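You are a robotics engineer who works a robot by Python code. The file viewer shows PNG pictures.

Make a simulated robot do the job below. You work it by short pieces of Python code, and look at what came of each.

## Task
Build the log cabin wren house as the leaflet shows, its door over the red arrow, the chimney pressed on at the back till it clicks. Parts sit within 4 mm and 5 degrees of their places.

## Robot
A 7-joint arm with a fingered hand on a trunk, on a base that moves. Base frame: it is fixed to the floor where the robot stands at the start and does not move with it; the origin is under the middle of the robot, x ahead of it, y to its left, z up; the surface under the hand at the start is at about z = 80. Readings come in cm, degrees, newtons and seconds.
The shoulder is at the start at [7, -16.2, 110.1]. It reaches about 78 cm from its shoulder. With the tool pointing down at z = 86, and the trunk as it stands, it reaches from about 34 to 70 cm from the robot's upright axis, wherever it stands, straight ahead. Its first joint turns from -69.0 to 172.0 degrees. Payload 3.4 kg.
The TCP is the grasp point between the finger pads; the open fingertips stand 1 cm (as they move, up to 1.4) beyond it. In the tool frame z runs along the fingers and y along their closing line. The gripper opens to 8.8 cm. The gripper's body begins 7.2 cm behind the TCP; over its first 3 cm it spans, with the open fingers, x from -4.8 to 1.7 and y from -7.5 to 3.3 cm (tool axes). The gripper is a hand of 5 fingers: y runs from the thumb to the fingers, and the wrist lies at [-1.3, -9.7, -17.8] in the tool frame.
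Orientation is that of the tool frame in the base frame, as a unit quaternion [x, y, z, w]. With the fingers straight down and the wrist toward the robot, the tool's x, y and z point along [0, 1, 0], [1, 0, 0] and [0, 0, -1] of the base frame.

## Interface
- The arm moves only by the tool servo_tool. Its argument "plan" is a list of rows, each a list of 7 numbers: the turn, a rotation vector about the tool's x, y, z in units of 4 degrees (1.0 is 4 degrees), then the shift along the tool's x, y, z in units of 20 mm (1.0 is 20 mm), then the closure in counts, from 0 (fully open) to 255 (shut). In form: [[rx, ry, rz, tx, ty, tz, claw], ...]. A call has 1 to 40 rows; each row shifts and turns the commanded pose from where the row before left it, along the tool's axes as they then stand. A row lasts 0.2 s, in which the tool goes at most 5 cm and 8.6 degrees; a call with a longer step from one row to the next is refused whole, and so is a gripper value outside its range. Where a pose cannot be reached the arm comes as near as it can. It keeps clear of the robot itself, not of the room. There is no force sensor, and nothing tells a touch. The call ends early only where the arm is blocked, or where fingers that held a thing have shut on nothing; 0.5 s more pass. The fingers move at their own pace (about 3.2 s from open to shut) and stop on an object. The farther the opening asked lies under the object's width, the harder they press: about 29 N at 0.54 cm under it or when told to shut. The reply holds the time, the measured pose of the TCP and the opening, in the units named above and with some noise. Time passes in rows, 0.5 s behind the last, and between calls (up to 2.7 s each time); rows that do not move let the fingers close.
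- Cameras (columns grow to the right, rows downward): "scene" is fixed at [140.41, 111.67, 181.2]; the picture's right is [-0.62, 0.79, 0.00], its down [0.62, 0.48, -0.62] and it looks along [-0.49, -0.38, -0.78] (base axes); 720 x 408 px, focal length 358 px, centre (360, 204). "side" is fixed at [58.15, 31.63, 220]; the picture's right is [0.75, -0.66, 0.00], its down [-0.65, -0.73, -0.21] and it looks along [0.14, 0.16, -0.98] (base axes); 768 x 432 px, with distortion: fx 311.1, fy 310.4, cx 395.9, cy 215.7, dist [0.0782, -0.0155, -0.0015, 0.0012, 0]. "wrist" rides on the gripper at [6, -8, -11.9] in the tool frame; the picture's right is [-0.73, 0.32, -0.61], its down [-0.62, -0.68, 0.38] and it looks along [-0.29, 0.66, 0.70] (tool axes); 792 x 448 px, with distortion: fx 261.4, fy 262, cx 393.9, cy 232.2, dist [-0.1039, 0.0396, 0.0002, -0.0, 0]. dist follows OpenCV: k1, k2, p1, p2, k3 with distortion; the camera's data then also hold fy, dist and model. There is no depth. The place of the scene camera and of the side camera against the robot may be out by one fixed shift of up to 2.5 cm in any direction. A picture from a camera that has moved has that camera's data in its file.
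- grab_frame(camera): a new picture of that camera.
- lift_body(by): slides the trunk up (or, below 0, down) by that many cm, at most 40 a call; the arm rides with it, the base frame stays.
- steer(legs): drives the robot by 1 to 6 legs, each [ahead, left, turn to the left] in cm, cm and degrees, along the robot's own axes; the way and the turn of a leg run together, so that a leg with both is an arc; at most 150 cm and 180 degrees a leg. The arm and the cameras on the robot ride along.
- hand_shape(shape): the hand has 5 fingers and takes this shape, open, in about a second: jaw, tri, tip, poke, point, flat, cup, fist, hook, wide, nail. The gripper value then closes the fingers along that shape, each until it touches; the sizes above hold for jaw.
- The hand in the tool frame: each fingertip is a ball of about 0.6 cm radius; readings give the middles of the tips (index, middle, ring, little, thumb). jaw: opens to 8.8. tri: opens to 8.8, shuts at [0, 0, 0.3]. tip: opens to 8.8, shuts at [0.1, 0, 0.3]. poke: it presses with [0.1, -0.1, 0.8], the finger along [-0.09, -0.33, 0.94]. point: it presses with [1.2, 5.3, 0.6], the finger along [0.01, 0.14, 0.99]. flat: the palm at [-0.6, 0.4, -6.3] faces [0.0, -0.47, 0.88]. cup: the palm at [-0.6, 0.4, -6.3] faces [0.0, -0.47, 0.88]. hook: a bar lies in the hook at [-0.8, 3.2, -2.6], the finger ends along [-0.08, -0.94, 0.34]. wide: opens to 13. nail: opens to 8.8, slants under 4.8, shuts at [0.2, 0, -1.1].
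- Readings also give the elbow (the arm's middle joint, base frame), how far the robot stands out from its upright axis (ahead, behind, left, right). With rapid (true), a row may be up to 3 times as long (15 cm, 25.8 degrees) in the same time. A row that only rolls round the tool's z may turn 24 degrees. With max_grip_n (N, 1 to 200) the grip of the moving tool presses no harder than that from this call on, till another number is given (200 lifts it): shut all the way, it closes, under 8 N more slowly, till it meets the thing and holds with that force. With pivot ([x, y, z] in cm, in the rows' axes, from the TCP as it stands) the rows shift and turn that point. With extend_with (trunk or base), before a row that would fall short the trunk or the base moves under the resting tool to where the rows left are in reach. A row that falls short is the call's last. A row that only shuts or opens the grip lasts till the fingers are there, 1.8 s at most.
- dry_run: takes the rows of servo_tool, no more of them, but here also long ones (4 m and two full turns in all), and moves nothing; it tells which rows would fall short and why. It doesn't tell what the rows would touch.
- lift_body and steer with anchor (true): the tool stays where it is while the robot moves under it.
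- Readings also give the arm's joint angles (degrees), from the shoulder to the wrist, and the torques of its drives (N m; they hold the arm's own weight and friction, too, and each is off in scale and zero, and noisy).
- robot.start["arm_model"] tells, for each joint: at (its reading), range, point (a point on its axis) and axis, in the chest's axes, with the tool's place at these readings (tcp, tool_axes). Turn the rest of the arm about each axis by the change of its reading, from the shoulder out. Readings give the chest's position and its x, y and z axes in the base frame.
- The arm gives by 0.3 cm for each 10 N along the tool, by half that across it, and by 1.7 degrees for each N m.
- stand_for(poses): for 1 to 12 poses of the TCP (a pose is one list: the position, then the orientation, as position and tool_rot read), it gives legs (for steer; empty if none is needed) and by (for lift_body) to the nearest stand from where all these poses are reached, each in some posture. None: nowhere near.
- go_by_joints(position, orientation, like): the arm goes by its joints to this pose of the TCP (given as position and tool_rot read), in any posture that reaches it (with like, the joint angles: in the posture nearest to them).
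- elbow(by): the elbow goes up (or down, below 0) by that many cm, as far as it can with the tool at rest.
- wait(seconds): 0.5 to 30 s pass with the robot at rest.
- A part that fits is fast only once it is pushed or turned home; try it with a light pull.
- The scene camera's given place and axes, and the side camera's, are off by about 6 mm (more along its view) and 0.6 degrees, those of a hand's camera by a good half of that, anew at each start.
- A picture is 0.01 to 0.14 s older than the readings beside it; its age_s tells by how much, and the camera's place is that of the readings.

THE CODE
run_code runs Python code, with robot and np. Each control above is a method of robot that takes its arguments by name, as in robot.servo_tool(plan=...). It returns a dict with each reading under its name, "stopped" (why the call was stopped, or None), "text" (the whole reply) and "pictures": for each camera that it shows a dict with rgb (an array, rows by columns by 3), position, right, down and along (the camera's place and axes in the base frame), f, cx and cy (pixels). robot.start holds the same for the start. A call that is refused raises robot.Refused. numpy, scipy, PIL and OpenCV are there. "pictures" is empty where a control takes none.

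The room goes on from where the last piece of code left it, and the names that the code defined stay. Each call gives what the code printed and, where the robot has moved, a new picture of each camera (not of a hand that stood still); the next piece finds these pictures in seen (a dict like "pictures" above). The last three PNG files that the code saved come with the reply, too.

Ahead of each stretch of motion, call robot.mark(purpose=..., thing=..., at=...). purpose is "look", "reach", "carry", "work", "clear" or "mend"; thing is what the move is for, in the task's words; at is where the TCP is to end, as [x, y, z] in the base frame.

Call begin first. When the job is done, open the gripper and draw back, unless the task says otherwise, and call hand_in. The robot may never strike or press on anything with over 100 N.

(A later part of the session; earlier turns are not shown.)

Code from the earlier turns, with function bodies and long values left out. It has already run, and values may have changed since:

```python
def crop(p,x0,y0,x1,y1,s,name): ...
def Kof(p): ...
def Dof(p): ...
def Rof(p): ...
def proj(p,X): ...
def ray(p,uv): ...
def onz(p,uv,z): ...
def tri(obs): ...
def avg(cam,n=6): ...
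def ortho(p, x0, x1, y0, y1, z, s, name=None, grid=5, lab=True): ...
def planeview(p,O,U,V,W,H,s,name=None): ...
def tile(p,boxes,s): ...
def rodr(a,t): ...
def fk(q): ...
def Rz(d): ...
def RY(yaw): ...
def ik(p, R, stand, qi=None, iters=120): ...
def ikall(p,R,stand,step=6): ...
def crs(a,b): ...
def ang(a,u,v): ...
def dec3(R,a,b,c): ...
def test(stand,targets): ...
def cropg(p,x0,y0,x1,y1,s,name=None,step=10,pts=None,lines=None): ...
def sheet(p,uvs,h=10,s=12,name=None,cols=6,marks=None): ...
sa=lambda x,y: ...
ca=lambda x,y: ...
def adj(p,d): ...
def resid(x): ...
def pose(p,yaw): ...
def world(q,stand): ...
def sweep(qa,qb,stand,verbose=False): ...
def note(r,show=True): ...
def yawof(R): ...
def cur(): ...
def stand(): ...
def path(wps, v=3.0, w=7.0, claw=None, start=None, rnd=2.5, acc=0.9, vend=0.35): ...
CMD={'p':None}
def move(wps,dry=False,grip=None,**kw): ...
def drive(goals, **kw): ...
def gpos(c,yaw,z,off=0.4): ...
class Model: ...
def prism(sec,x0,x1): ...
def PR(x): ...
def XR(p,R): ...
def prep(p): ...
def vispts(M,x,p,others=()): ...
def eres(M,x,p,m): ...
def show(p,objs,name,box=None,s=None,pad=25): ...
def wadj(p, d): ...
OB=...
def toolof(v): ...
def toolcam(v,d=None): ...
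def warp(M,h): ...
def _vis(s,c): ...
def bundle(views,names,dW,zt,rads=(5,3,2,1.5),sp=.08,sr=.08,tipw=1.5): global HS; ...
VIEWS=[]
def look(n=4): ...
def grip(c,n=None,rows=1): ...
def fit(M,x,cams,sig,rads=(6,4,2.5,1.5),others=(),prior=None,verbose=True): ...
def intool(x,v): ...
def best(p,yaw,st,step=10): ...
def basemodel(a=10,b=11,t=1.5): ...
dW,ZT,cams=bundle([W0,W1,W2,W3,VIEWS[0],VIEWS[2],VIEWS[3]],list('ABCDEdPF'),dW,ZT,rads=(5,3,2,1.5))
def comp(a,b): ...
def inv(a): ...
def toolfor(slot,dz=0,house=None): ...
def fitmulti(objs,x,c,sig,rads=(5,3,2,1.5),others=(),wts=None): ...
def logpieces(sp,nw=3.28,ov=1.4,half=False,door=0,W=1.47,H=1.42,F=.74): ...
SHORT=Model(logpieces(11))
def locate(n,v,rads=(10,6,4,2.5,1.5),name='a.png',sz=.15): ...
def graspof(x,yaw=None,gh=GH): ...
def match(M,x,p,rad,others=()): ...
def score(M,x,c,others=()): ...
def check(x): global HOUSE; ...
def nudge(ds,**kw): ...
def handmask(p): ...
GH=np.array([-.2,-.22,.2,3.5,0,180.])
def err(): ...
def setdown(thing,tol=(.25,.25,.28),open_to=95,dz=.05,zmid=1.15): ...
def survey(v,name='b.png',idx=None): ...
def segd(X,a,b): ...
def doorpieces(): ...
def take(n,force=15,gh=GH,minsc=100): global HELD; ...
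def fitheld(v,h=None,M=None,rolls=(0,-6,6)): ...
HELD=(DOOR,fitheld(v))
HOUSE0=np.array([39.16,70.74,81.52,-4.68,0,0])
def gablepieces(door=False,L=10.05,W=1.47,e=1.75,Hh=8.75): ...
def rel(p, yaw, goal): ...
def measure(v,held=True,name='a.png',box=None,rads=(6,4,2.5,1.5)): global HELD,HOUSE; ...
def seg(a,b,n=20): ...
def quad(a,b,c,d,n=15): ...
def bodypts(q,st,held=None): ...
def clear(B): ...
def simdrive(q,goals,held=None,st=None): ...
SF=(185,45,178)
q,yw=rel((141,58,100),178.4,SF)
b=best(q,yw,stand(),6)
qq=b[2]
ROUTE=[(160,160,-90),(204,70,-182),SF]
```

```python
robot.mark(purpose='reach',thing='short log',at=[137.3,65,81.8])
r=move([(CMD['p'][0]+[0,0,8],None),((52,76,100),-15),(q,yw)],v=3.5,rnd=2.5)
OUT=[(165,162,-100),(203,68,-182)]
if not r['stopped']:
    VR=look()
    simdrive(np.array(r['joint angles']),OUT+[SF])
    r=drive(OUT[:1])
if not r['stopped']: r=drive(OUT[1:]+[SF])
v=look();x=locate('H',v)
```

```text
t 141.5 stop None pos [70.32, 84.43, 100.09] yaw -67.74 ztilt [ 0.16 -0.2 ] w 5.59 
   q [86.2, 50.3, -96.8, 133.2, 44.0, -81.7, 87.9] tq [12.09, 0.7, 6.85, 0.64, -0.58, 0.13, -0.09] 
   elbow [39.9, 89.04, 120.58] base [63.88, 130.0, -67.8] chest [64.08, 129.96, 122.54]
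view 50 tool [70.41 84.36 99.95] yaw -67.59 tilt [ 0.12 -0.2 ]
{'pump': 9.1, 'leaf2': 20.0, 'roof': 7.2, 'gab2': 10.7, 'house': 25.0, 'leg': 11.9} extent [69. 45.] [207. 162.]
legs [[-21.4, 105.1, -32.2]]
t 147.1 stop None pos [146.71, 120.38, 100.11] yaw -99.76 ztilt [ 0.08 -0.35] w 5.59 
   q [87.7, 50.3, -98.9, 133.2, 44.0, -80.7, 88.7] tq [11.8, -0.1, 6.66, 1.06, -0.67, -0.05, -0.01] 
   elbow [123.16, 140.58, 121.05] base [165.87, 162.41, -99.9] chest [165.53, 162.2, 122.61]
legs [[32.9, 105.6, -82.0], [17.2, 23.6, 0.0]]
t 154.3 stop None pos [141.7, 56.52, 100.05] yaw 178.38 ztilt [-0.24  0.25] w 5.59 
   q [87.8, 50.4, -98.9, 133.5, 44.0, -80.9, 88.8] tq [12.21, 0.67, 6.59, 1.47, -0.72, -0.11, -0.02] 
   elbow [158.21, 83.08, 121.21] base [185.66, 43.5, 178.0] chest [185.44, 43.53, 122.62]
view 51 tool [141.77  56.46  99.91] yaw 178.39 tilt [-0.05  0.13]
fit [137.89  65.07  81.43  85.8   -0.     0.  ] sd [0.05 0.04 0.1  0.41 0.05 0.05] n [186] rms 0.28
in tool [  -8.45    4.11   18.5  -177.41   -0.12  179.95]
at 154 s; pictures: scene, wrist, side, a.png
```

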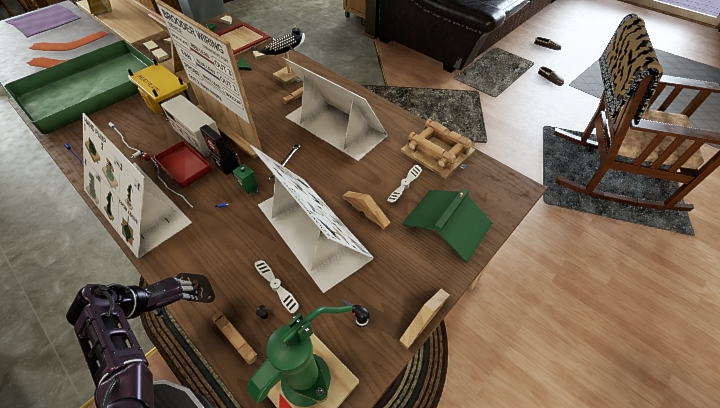

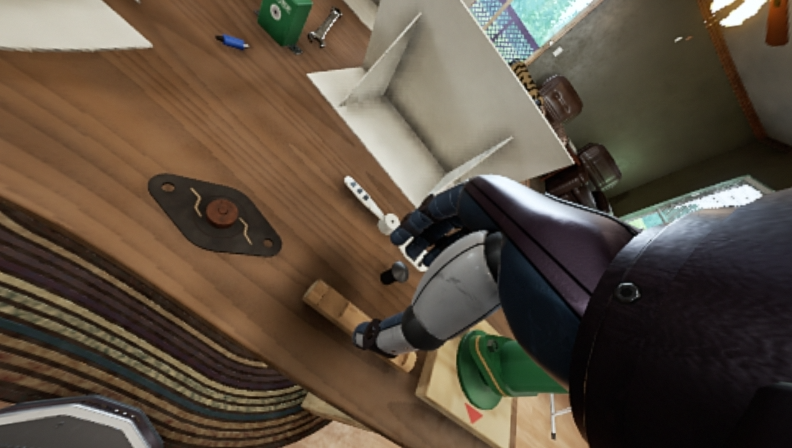

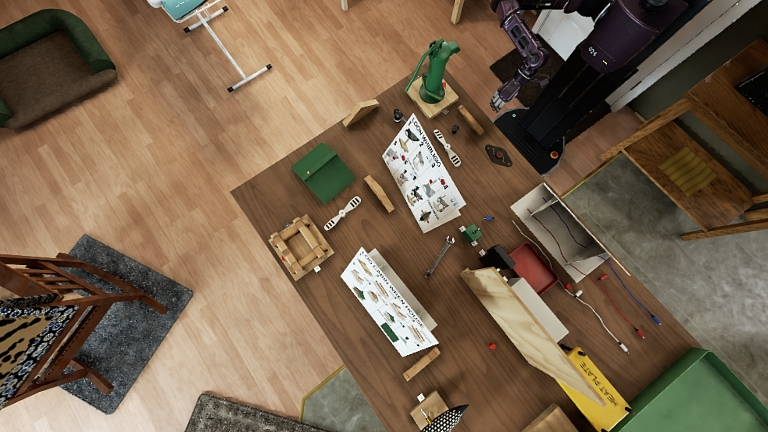

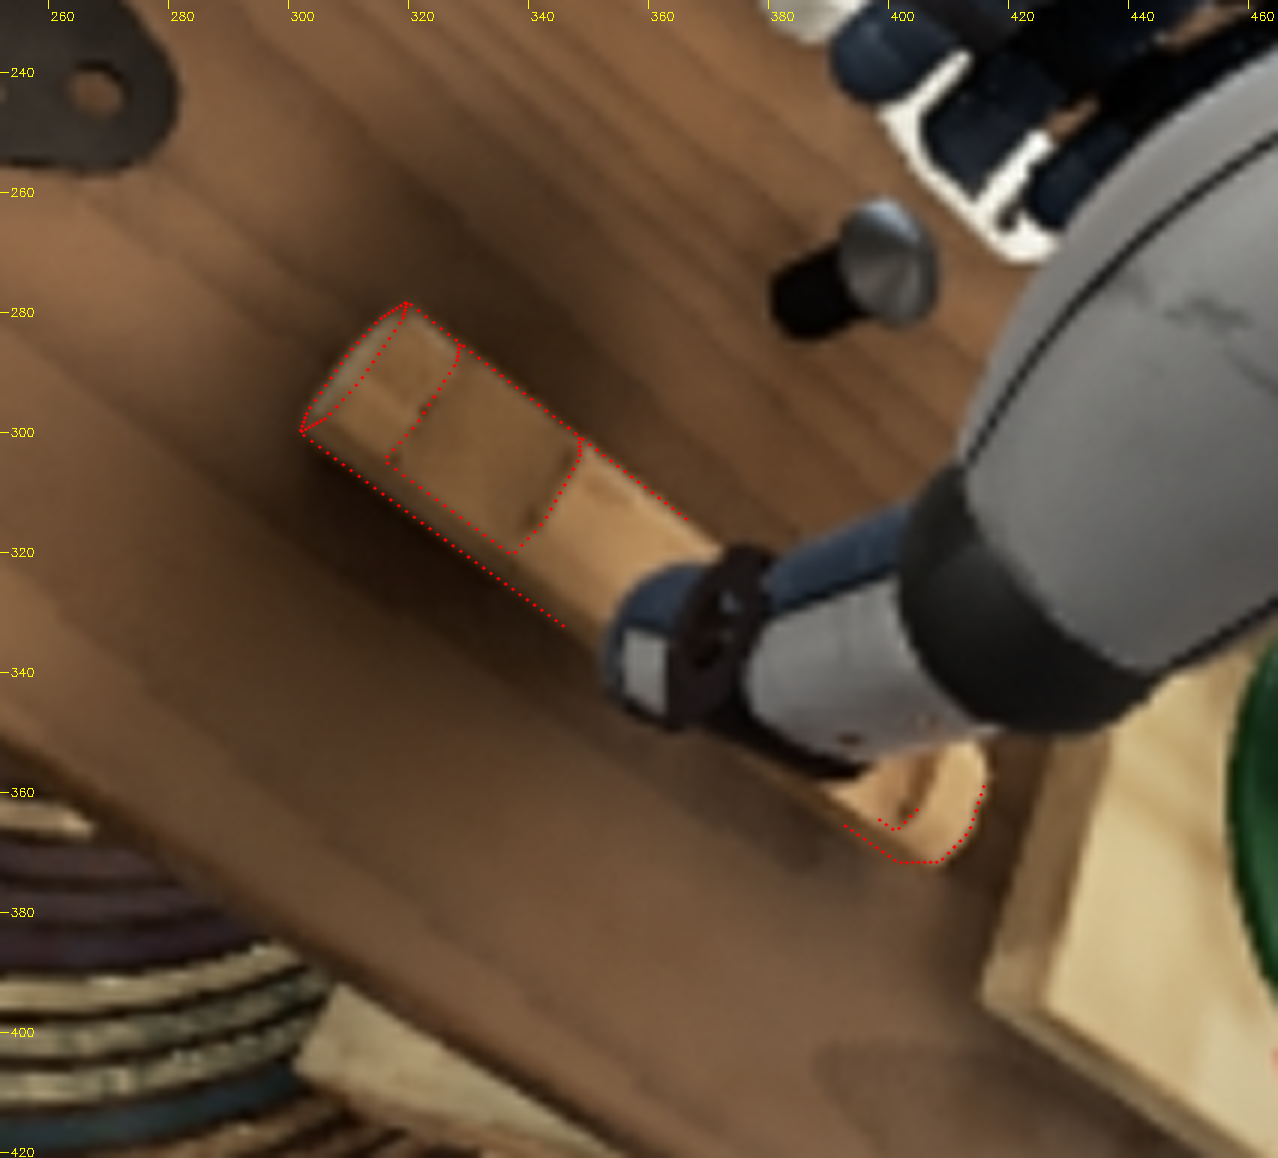

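```python
OB['H'][1][2]=81.52
p,R=graspof(OB['H'][1],gh=GH)
r=move([(p+[0,0,8],R),(p+[0,0,4.5],R)],v=3.2,rnd=2)
print({k:round(float(c),1) for k,c in clear(bodypts(np.array(r['joint angles']),stand())).items() if c<25})
v=look();x=locate('H',v)
if not r['stopped'] and score(SHORT,x,wadj(v,dW))>110: ok=take('H',gh=GH);print(ok)
```

```text
t 156.5 stop None pos [137.74, 65.13, 86.4] yaw 179.51 ztilt [-0.08 -0.08] w 5.6 
   q [73.1, 56.0, -107.2, 110.8, 27.2, -52.4, 82.0] tq [11.35, 1.95, 6.97, 1.6, -0.68, 0.11, 0.02] 
   elbow [161.67, 84.84, 116.0] base [185.66, 43.5, 178.0] chest [185.7, 43.99, 122.66]
{'pump': 10.5}
view 52 tool [137.8   65.12  86.2 ] yaw 179.59 tilt [ 0.01 -0.09]
fit [137.78  65.12  81.4   85.01  -0.01   0.  ] sd [0.01 0.01 0.03 0.1  0.05 0.05] n [226] rms 0.35
in tool [  -0.01    0.02    4.79 -175.41    0.1  -179.98]
t 157.7 stop None pos [137.46, 65.0, 81.68] yaw 178.38 ztilt [-0.16  0.  ] w 5.6 
   q [67.3, 51.7, -107.9, 103.5, 20.7, -49.2, 87.1] tq [11.53, 2.06, 6.96, 1.62, -0.69, 0.02, -0.02] 
   elbow [160.76, 83.17, 113.41] base [185.66, 43.5, 178.0] chest [185.7, 43.98, 122.62]
view 53 tool [137.48  65.09  81.63] yaw 178.53 tilt [-0.25  0.18]
fit [137.84  65.23  81.57  85.1   -0.02   0.  ] sd [0.01 0.01 0.02 0.07 0.05 0.05] n [241] rms 0.34
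in tool [  -0.15   -0.36    0.06 -176.57   -0.13  179.74]
t 159.8 stop None pos [137.46, 65.0, 81.69] yaw 178.38 ztilt [-0.32  0.17] w 2.21 
   q [67.3, 51.7, -107.8, 103.5, 20.7, -49.3, 87.1] tq [12.12, 1.93, 6.7, 2.04, -0.65, 0.03, -0.03] 
   elbow [160.76, 83.17, 113.41] base [185.66, 43.5, 178.0] chest [185.69, 43.98, 122.62]
   tips [[0.35, 1.7, 0.3], [-0.93, 1.63, 0.28], [-2.28, 1.56, 0.09], [-3.45, 1.37, -1.0], [0.14, -2.11, 0.16]]
view 54 tool [137.48  65.09  81.64] yaw 178.54 tilt [-0.27  0.2 ]
  held 189 [  -0.1    -0.2     0.07    7.11   -0.06 -179.73]
  held 189 [  -0.11   -0.2     0.07    7.11   -0.07 -179.73]
  held 189 [  -0.11   -0.2     0.07    7.12   -0.07 -179.74]
True
at 160 s; pictures: scene, wrist, side, a.png, b.png
```

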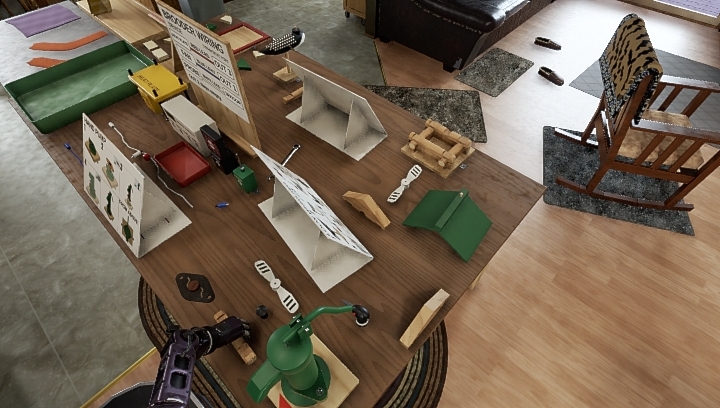

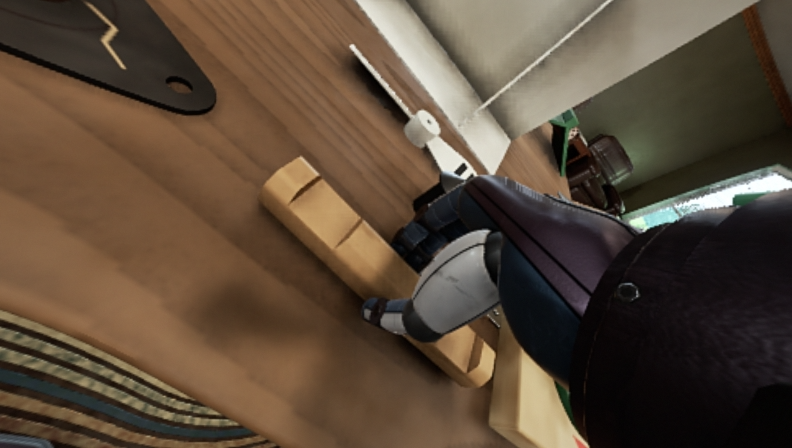

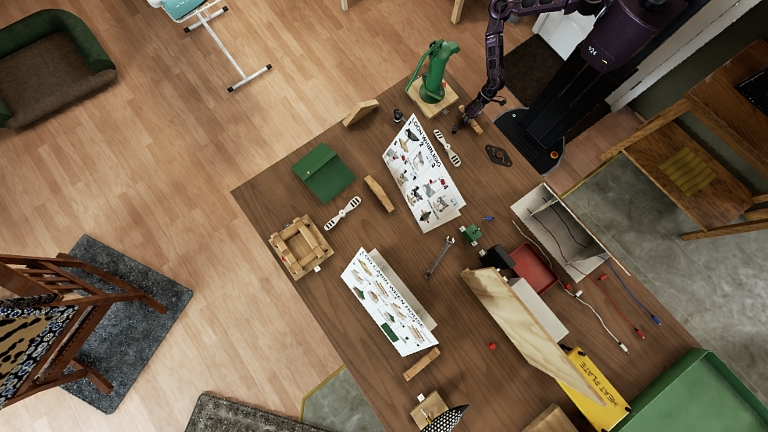

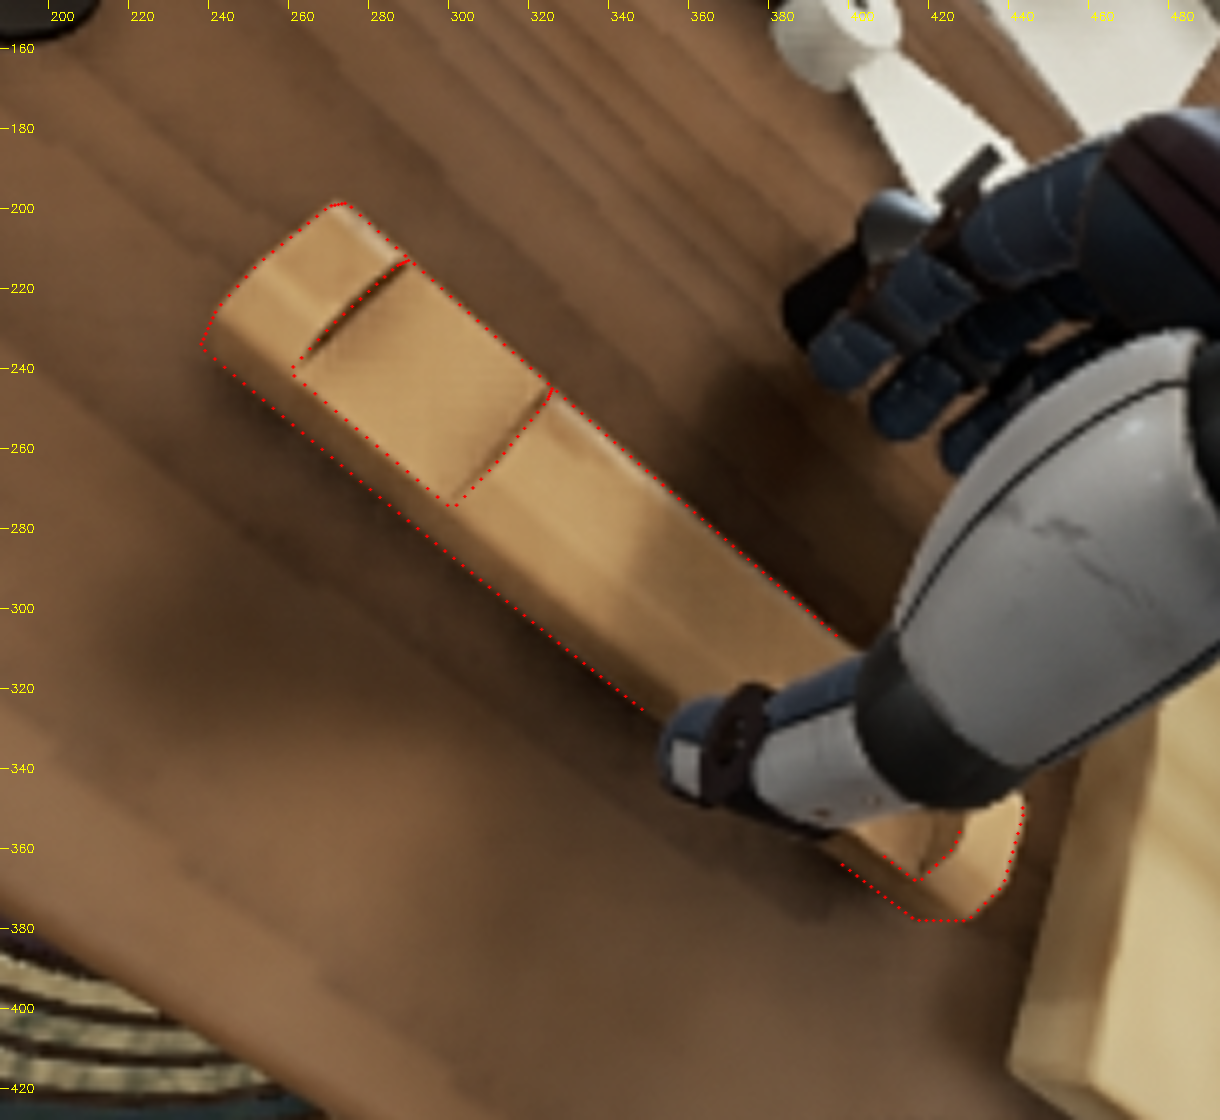

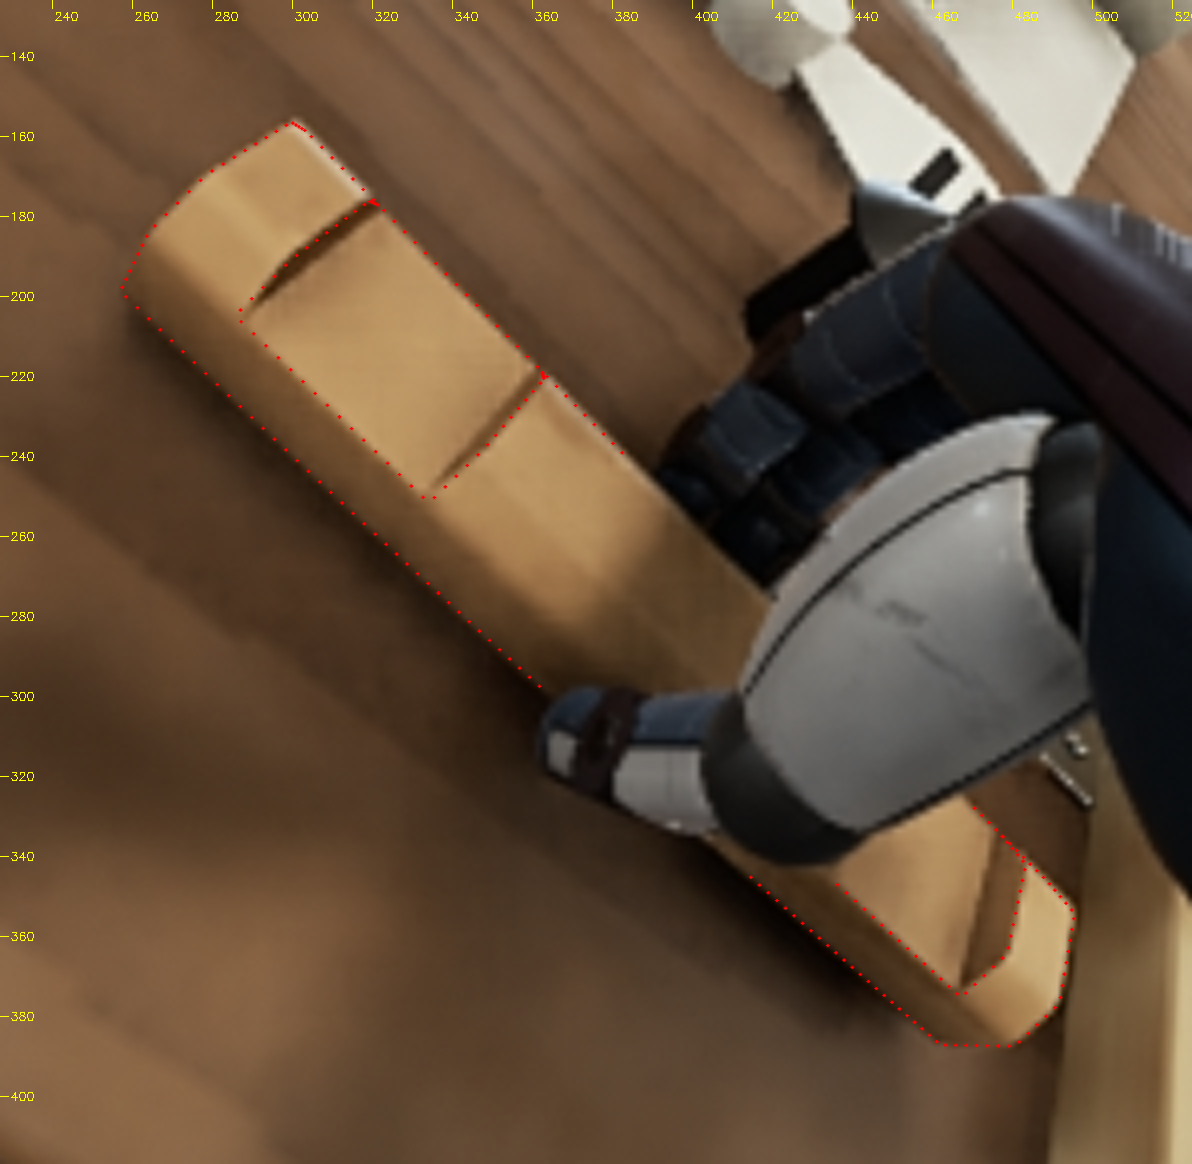

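```python
HOUSE=HOUSE0.copy();SLOT=[0,6.97,6.18,0,0,0];SL=(52,140,-90)
print(best(*toolfor(SLOT),SL+(122.5,),6)[:3],best(*toolfor(SLOT),(50,143,-90,122.5),6)[:3])
robot.mark(purpose='carry',thing='short log',at=toolfor(SLOT)[0].tolist())
r=move([(CMD['p'][0]+[0,0,8],None),((141,58,100),178.4)],v=3.2)
BACK=[(203,68,-182),(165,162,-100)]
simdrive(np.array(r['joint angles']),BACK+[SL],HELD)
v=look();HELD=(SHORT,fitheld(v))
```

```text
(np.float64(36.36006517620827), np.int64(102), array([  77.93,   30.15, -105.04,   74.3 ,   48.37,  -44.64,   65.68])) (np.float64(38.950685265202935), np.int64(102), array([  77.71,   22.6 , -104.74,   61.74,   54.8 ,  -42.05,   58.97]))
t 162.3 stop None pos [140.85, 57.77, 100.26] yaw 177.89 ztilt [-0.17 -0.32] w 2.2 
   q [96.4, 50.6, -108.5, 131.2, 45.7, -74.2, 90.8] tq [11.7, -0.86, 7.14, -0.02, -0.66, 0.06, -0.02] 
   elbow [158.47, 82.84, 124.17] base [185.66, 43.5, 178.0] chest [185.63, 43.95, 122.65]
{'pump': 8.0, 'roof': 8.1, 'gab2': 10.9, 'house': 14.3, 'leg': 7.5} extent [52. 45.] [207. 162.]
view 55 tool [140.85  57.89 100.17] yaw 178.07 tilt [-0.08 -0.33]
  held 166 [  -0.16   -0.21    0.08    5.67    0.01 -180.34]
  held 166 [  -0.16   -0.2     0.09    5.71   -0.06 -180.84]
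  held 166 [  -0.16   -0.21    0.08    5.66    0.01 -180.37]
at 162 s; pictures: scene, wrist, side
```

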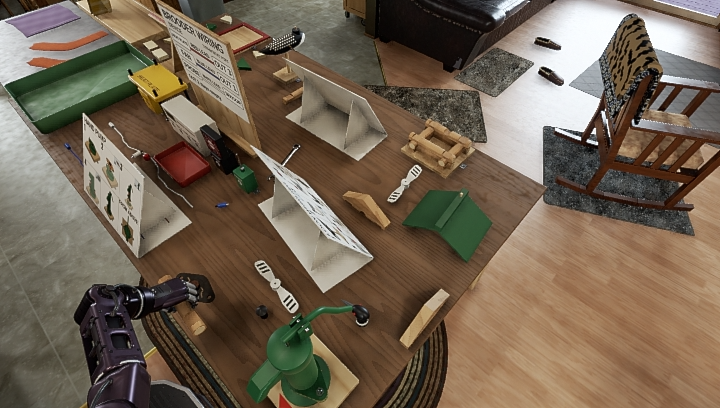

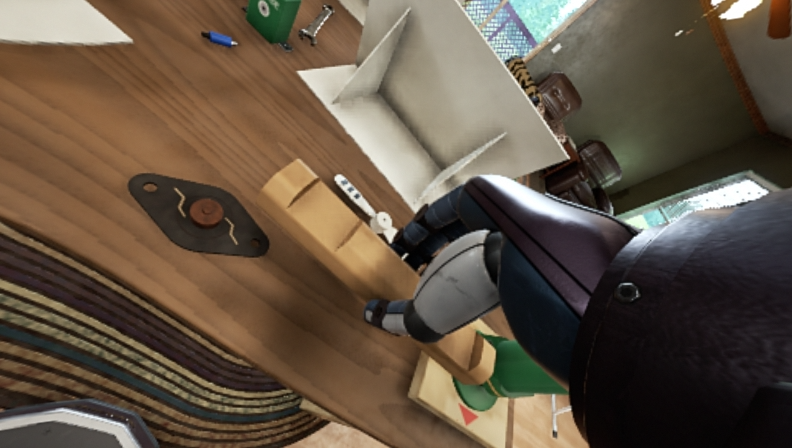

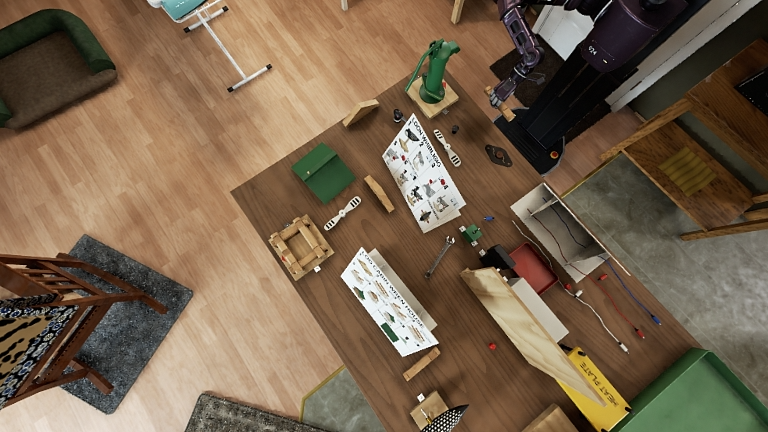

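```python
SL=(51,142,-90)
r=drive(BACK)
if not r['stopped']: r=drive([SL])
SKIP=[];measure(look())
survey(VIEWS[-1],idx=[4,5])
```

```text
legs [[-16.6, -24.6, -0.2], [-32.3, -105.8, 82.0]]
t 170.1 stop None pos [145.87, 119.29, 100.28] yaw -101.02 ztilt [0.13 0.1 ] w 2.07 
   q [96.4, 50.4, -108.5, 131.1, 46.0, -74.3, 90.6] tq [12.3, 0.23, 7.2, 0.89, -0.76, 0.07, -0.1] 
   elbow [124.15, 140.42, 124.45] base [166.52, 161.81, -101.1] chest [166.54, 161.65, 122.64]
legs [[30.4, -113.4, 10.8]]
t 176.5 stop None pos [39.1, 97.8, 100.31] yaw -91.49 ztilt [ 0.11 -0.  ] w 2.06 
   q [96.4, 50.5, -108.5, 131.1, 46.0, -74.2, 90.6] tq [12.2, -0.1, 6.77, 0.76, -0.79, 0.11, -0.11] 
   elbow [13.8, 115.2, 124.19] base [53.04, 142.99, -91.0] chest [52.44, 142.89, 122.71]
view 56 tool [ 39.24  97.8  100.2 ] yaw -91.31 tilt [0.16 0.15]
  held 159 [  -0.16   -0.24    0.1     5.58   -0.79 -180.91]
  held 158 [  -0.16   -0.24    0.1     5.57   -0.8  -180.63]
  held 158 [  -0.16   -0.24    0.1     5.56   -0.79 -180.64]
house [39.33 70.74 81.43 -4.63  0.05  0.02] sd [0.01 0.07 0.05 0.08 0.09 0.09] n [158, 55, 69, 154, 192, 270, 318] rms 0.25
held in house frame [-2.47 27.21 18.66 -2.26  0.6  -0.77]
house [39.34 70.72 81.41 -4.62  0.05  0.02] sd [0.01 0.07 0.05 0.1  0.09 0.09] n [184, 72, 83, 155, 194, 266, 316] rms 0.24
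4 [-5.58 -0.18  4.6  90.16 -0.07  0.52]
5 [ 5.47 -0.15  4.6  90.34 -0.12  0.21]
at 177 s; pictures: scene, wrist, side, a.png, b.png
```

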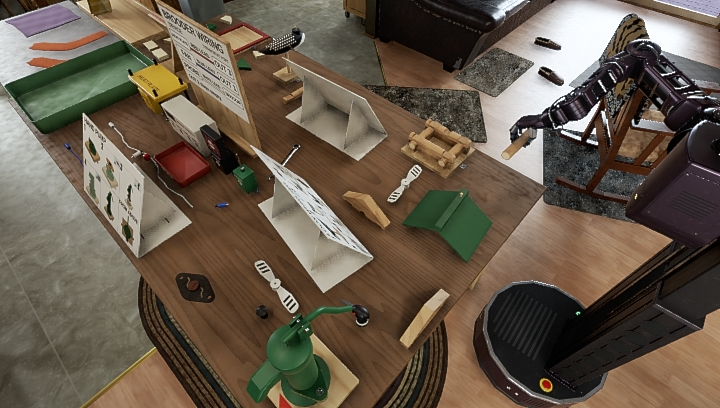

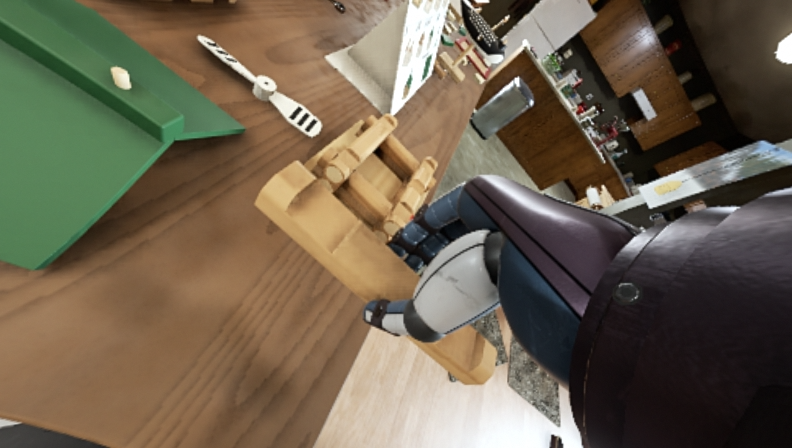

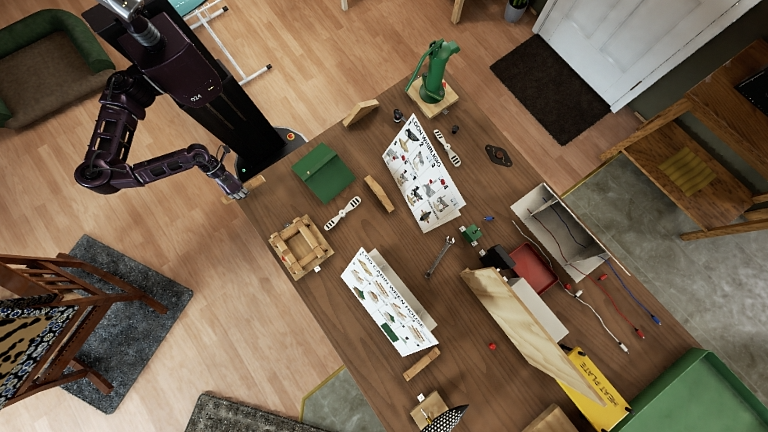

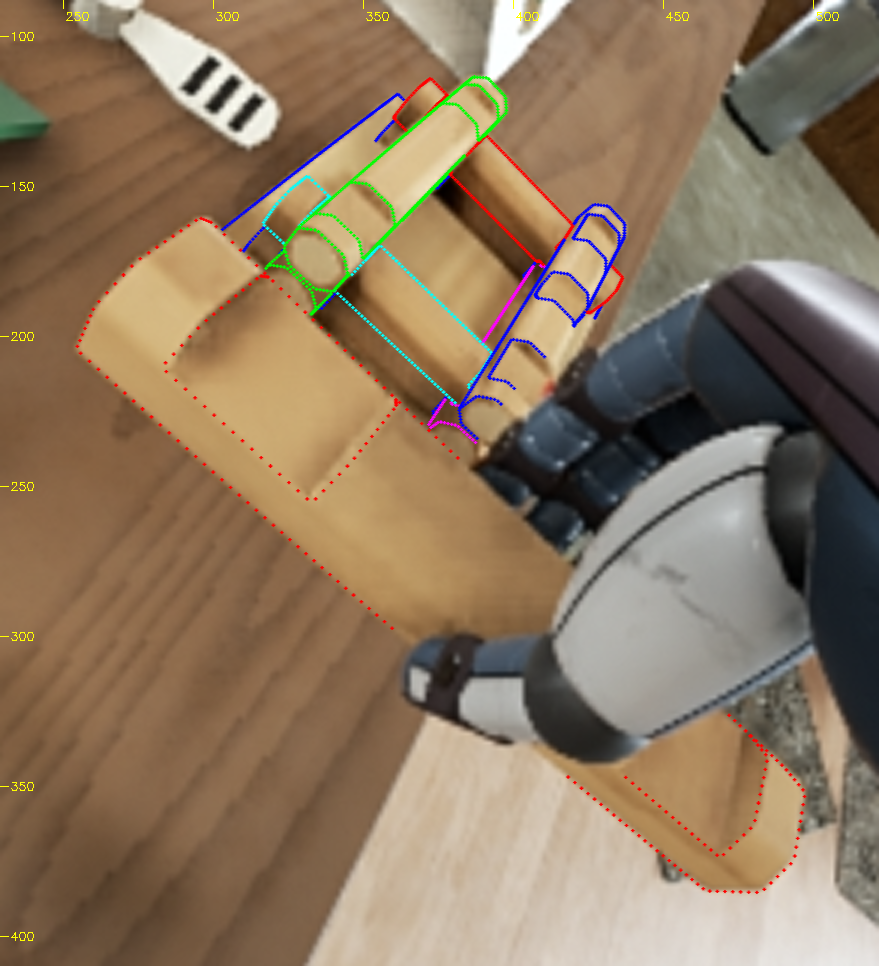

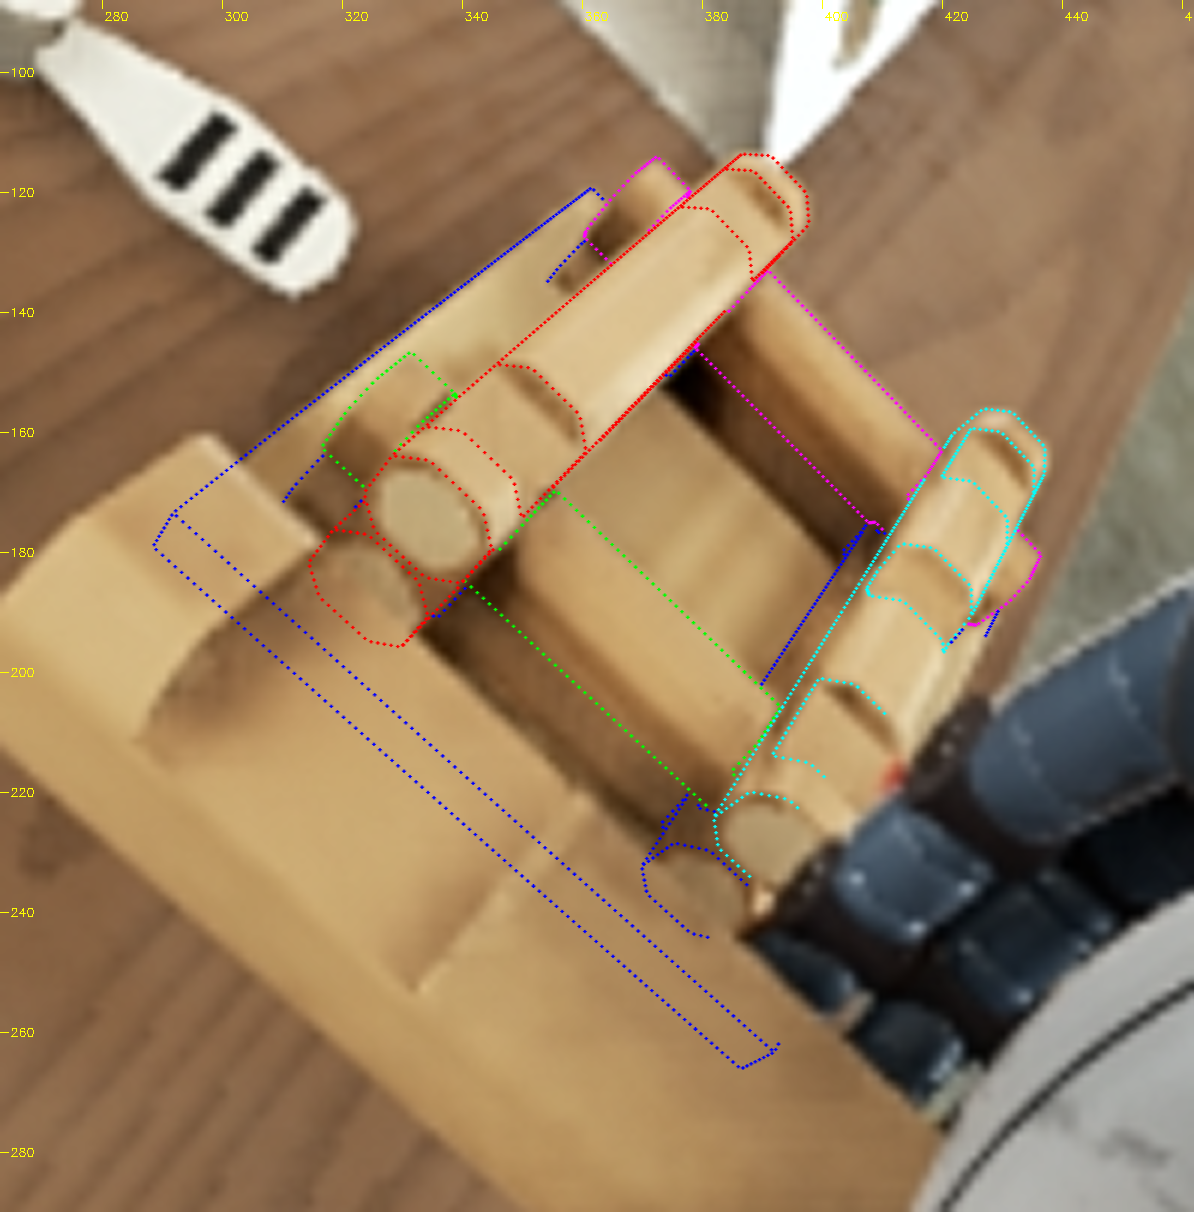

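```python
import inspect
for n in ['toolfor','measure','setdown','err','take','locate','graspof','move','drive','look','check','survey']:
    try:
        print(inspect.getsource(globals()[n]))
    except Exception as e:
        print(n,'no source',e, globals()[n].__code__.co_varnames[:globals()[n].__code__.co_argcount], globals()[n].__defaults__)
print(stand(), CMD, SLOT, HELD[1], HOUSE)
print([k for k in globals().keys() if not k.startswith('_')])
```

```text
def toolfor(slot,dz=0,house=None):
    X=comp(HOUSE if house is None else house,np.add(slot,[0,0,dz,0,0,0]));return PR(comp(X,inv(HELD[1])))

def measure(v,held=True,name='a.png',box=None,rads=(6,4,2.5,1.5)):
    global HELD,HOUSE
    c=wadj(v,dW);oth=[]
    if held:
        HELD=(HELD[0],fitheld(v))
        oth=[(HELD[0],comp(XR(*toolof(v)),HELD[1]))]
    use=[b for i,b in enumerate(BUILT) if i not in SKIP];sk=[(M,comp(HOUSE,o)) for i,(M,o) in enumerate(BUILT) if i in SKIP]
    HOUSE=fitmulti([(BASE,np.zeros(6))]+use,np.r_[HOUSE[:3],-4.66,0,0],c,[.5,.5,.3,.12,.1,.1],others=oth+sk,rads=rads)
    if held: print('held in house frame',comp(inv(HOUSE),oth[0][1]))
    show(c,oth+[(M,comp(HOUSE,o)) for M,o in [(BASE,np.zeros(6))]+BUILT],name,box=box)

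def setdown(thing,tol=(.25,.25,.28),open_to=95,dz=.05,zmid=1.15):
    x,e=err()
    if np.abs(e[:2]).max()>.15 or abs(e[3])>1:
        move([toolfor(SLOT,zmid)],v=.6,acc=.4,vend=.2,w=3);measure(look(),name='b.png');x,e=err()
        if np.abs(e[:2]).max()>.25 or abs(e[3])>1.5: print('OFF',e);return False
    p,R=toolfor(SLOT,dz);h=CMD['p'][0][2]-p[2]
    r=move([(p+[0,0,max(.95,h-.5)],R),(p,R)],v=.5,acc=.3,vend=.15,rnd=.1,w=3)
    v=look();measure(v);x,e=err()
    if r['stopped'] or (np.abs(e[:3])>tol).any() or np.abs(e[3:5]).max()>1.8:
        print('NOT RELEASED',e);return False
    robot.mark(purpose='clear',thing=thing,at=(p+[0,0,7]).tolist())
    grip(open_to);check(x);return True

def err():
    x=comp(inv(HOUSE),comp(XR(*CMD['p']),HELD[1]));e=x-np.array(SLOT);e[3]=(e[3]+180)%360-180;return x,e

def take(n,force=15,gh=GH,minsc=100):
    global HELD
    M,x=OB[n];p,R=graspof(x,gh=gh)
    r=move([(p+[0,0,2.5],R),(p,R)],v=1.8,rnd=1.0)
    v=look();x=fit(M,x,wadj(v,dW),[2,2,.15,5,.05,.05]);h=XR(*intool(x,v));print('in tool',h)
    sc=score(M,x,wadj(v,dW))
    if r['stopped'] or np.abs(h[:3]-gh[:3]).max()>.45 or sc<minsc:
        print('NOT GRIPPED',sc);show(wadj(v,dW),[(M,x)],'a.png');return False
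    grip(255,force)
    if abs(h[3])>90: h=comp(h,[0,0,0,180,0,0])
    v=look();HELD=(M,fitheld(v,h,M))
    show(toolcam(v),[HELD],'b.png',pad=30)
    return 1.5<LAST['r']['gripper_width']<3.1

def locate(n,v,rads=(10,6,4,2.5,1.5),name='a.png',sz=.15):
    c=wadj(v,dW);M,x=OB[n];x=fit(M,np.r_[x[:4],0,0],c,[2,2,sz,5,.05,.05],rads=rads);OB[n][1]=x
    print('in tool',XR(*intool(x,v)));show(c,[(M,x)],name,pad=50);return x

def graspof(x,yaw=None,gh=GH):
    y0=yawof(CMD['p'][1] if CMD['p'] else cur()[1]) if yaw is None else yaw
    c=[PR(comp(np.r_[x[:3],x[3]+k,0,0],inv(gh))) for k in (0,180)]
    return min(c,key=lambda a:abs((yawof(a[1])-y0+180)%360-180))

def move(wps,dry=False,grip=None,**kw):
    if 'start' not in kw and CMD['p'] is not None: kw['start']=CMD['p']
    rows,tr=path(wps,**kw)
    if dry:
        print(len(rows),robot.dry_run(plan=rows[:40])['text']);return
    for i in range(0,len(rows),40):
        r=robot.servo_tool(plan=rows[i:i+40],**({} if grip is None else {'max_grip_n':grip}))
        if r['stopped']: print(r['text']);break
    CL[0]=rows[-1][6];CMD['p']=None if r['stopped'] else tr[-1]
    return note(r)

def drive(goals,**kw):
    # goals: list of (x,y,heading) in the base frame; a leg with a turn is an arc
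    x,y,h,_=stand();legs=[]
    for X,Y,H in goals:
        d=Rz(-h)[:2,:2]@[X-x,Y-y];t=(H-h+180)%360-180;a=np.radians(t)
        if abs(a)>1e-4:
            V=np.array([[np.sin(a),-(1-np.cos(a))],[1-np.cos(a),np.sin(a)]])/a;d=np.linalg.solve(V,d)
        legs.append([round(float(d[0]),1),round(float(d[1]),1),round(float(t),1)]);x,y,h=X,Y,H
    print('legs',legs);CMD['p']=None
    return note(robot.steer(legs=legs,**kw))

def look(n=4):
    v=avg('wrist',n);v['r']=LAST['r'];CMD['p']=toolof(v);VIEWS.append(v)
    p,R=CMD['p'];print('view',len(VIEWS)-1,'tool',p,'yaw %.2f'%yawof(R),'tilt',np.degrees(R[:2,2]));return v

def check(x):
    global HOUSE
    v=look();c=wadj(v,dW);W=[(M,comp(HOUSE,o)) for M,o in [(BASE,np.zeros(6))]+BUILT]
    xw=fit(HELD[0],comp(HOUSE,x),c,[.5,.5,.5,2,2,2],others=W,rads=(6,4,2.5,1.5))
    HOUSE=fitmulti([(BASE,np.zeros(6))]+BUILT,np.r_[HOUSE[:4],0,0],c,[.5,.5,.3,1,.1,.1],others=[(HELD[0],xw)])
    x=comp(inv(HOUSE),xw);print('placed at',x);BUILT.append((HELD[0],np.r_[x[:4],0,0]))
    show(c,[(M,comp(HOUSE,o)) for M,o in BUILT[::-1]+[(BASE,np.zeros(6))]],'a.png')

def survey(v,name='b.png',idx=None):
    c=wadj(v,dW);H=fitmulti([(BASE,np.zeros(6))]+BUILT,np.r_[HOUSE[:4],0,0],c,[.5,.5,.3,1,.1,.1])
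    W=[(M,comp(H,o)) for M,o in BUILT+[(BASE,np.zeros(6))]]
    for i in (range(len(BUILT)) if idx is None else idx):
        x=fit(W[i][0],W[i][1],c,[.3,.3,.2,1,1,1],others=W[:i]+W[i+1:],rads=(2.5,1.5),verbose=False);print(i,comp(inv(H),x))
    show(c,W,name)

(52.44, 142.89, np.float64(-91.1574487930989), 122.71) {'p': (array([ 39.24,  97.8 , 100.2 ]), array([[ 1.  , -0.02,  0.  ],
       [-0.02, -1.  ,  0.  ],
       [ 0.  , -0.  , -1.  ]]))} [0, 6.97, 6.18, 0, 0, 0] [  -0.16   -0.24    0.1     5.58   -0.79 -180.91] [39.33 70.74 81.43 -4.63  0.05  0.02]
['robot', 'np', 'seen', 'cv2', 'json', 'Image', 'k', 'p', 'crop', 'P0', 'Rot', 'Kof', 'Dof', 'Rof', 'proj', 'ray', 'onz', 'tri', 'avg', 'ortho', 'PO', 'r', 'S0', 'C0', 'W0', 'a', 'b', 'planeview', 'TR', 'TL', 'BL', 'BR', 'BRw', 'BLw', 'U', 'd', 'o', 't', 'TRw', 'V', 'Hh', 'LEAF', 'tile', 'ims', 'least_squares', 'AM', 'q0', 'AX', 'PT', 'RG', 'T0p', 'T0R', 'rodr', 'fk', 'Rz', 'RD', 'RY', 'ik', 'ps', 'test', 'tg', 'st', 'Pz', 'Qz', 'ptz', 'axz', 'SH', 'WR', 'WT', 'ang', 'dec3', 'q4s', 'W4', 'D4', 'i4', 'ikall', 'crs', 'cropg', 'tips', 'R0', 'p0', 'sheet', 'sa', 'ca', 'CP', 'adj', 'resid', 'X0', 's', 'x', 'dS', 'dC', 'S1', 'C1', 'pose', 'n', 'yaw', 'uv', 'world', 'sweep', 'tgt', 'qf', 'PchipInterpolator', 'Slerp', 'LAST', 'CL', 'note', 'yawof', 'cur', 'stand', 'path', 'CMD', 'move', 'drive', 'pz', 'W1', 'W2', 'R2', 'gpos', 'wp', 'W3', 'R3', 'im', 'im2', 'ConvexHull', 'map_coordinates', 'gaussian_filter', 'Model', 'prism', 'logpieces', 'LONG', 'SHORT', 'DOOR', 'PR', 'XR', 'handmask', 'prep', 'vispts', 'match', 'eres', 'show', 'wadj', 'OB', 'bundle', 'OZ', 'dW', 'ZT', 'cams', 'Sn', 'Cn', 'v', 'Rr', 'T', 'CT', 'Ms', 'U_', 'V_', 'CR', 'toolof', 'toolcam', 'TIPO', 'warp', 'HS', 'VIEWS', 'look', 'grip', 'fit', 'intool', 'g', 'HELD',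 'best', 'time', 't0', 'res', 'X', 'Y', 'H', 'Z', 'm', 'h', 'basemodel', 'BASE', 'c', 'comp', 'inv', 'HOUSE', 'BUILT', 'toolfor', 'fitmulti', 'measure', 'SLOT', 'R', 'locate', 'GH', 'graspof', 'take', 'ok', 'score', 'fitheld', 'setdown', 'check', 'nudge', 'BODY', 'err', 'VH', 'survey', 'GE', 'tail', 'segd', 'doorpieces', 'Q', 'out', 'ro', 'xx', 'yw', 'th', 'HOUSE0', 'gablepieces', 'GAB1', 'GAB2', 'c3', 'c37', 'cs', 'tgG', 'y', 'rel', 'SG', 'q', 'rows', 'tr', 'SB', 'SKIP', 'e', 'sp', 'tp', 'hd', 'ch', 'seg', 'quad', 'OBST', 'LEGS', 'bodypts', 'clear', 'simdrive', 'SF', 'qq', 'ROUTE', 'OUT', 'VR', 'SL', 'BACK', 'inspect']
at 177 s; pictures: none, as the robot has not moved
```

```python
SLOT=[-0.03,6.97,6.18,0,0,0]
p,R=toolfor(SLOT,1.7); print(p,yawof(R))
robot.mark(purpose='carry',thing='short log',at=toolfor(SLOT,0)[0].tolist())
move([(p+[0,0,4],R),(p,R)],v=3); measure(look()); print(err())
```

```text
[40.03 77.44 89.41] -89.04731877826406
t 179.4 stop None pos [39.84, 77.2, 89.34] yaw -89.08 ztilt [0.8  0.81] w 2.16 
   q [82.1, 23.8, -109.3, 62.7, 61.5, -40.8, 57.5] tq [18.46, 0.65, 6.58, 0.07, -0.6, 0.28, -0.01] 
   elbow [25.65, 107.05, 117.37] base [53.05, 142.99, -91.0] chest [52.52, 142.71, 122.53]
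view 57 tool [39.9  77.22 89.4 ] yaw -89.05 tilt [0.65 0.97]
  held 162 [  -0.14   -0.24    0.1     5.44   -1.09 -181.14]
  held 162 [  -0.14   -0.24    0.1     5.44   -1.09 -181.13]
  held 162 [  -0.14   -0.24    0.1     5.46   -1.14 -180.99]
house [39.14 70.71 81.54 -4.68  0.32 -0.02] sd [0.01 0.01 0.01 0.03 0.07 0.06] n [324, 46, 58, 83, 93, 80, 251] rms 0.35
held in house frame [ 0.02  6.76  7.77  0.19  0.2  -0.09]
(array([ 0.02,  6.76,  7.77,  0.19,  0.2 , -0.09]), array([ 0.05, -0.21,  1.59,  0.19,  0.2 , -0.09]))
at 179 s; pictures: scene, wrist, side, a.png
```

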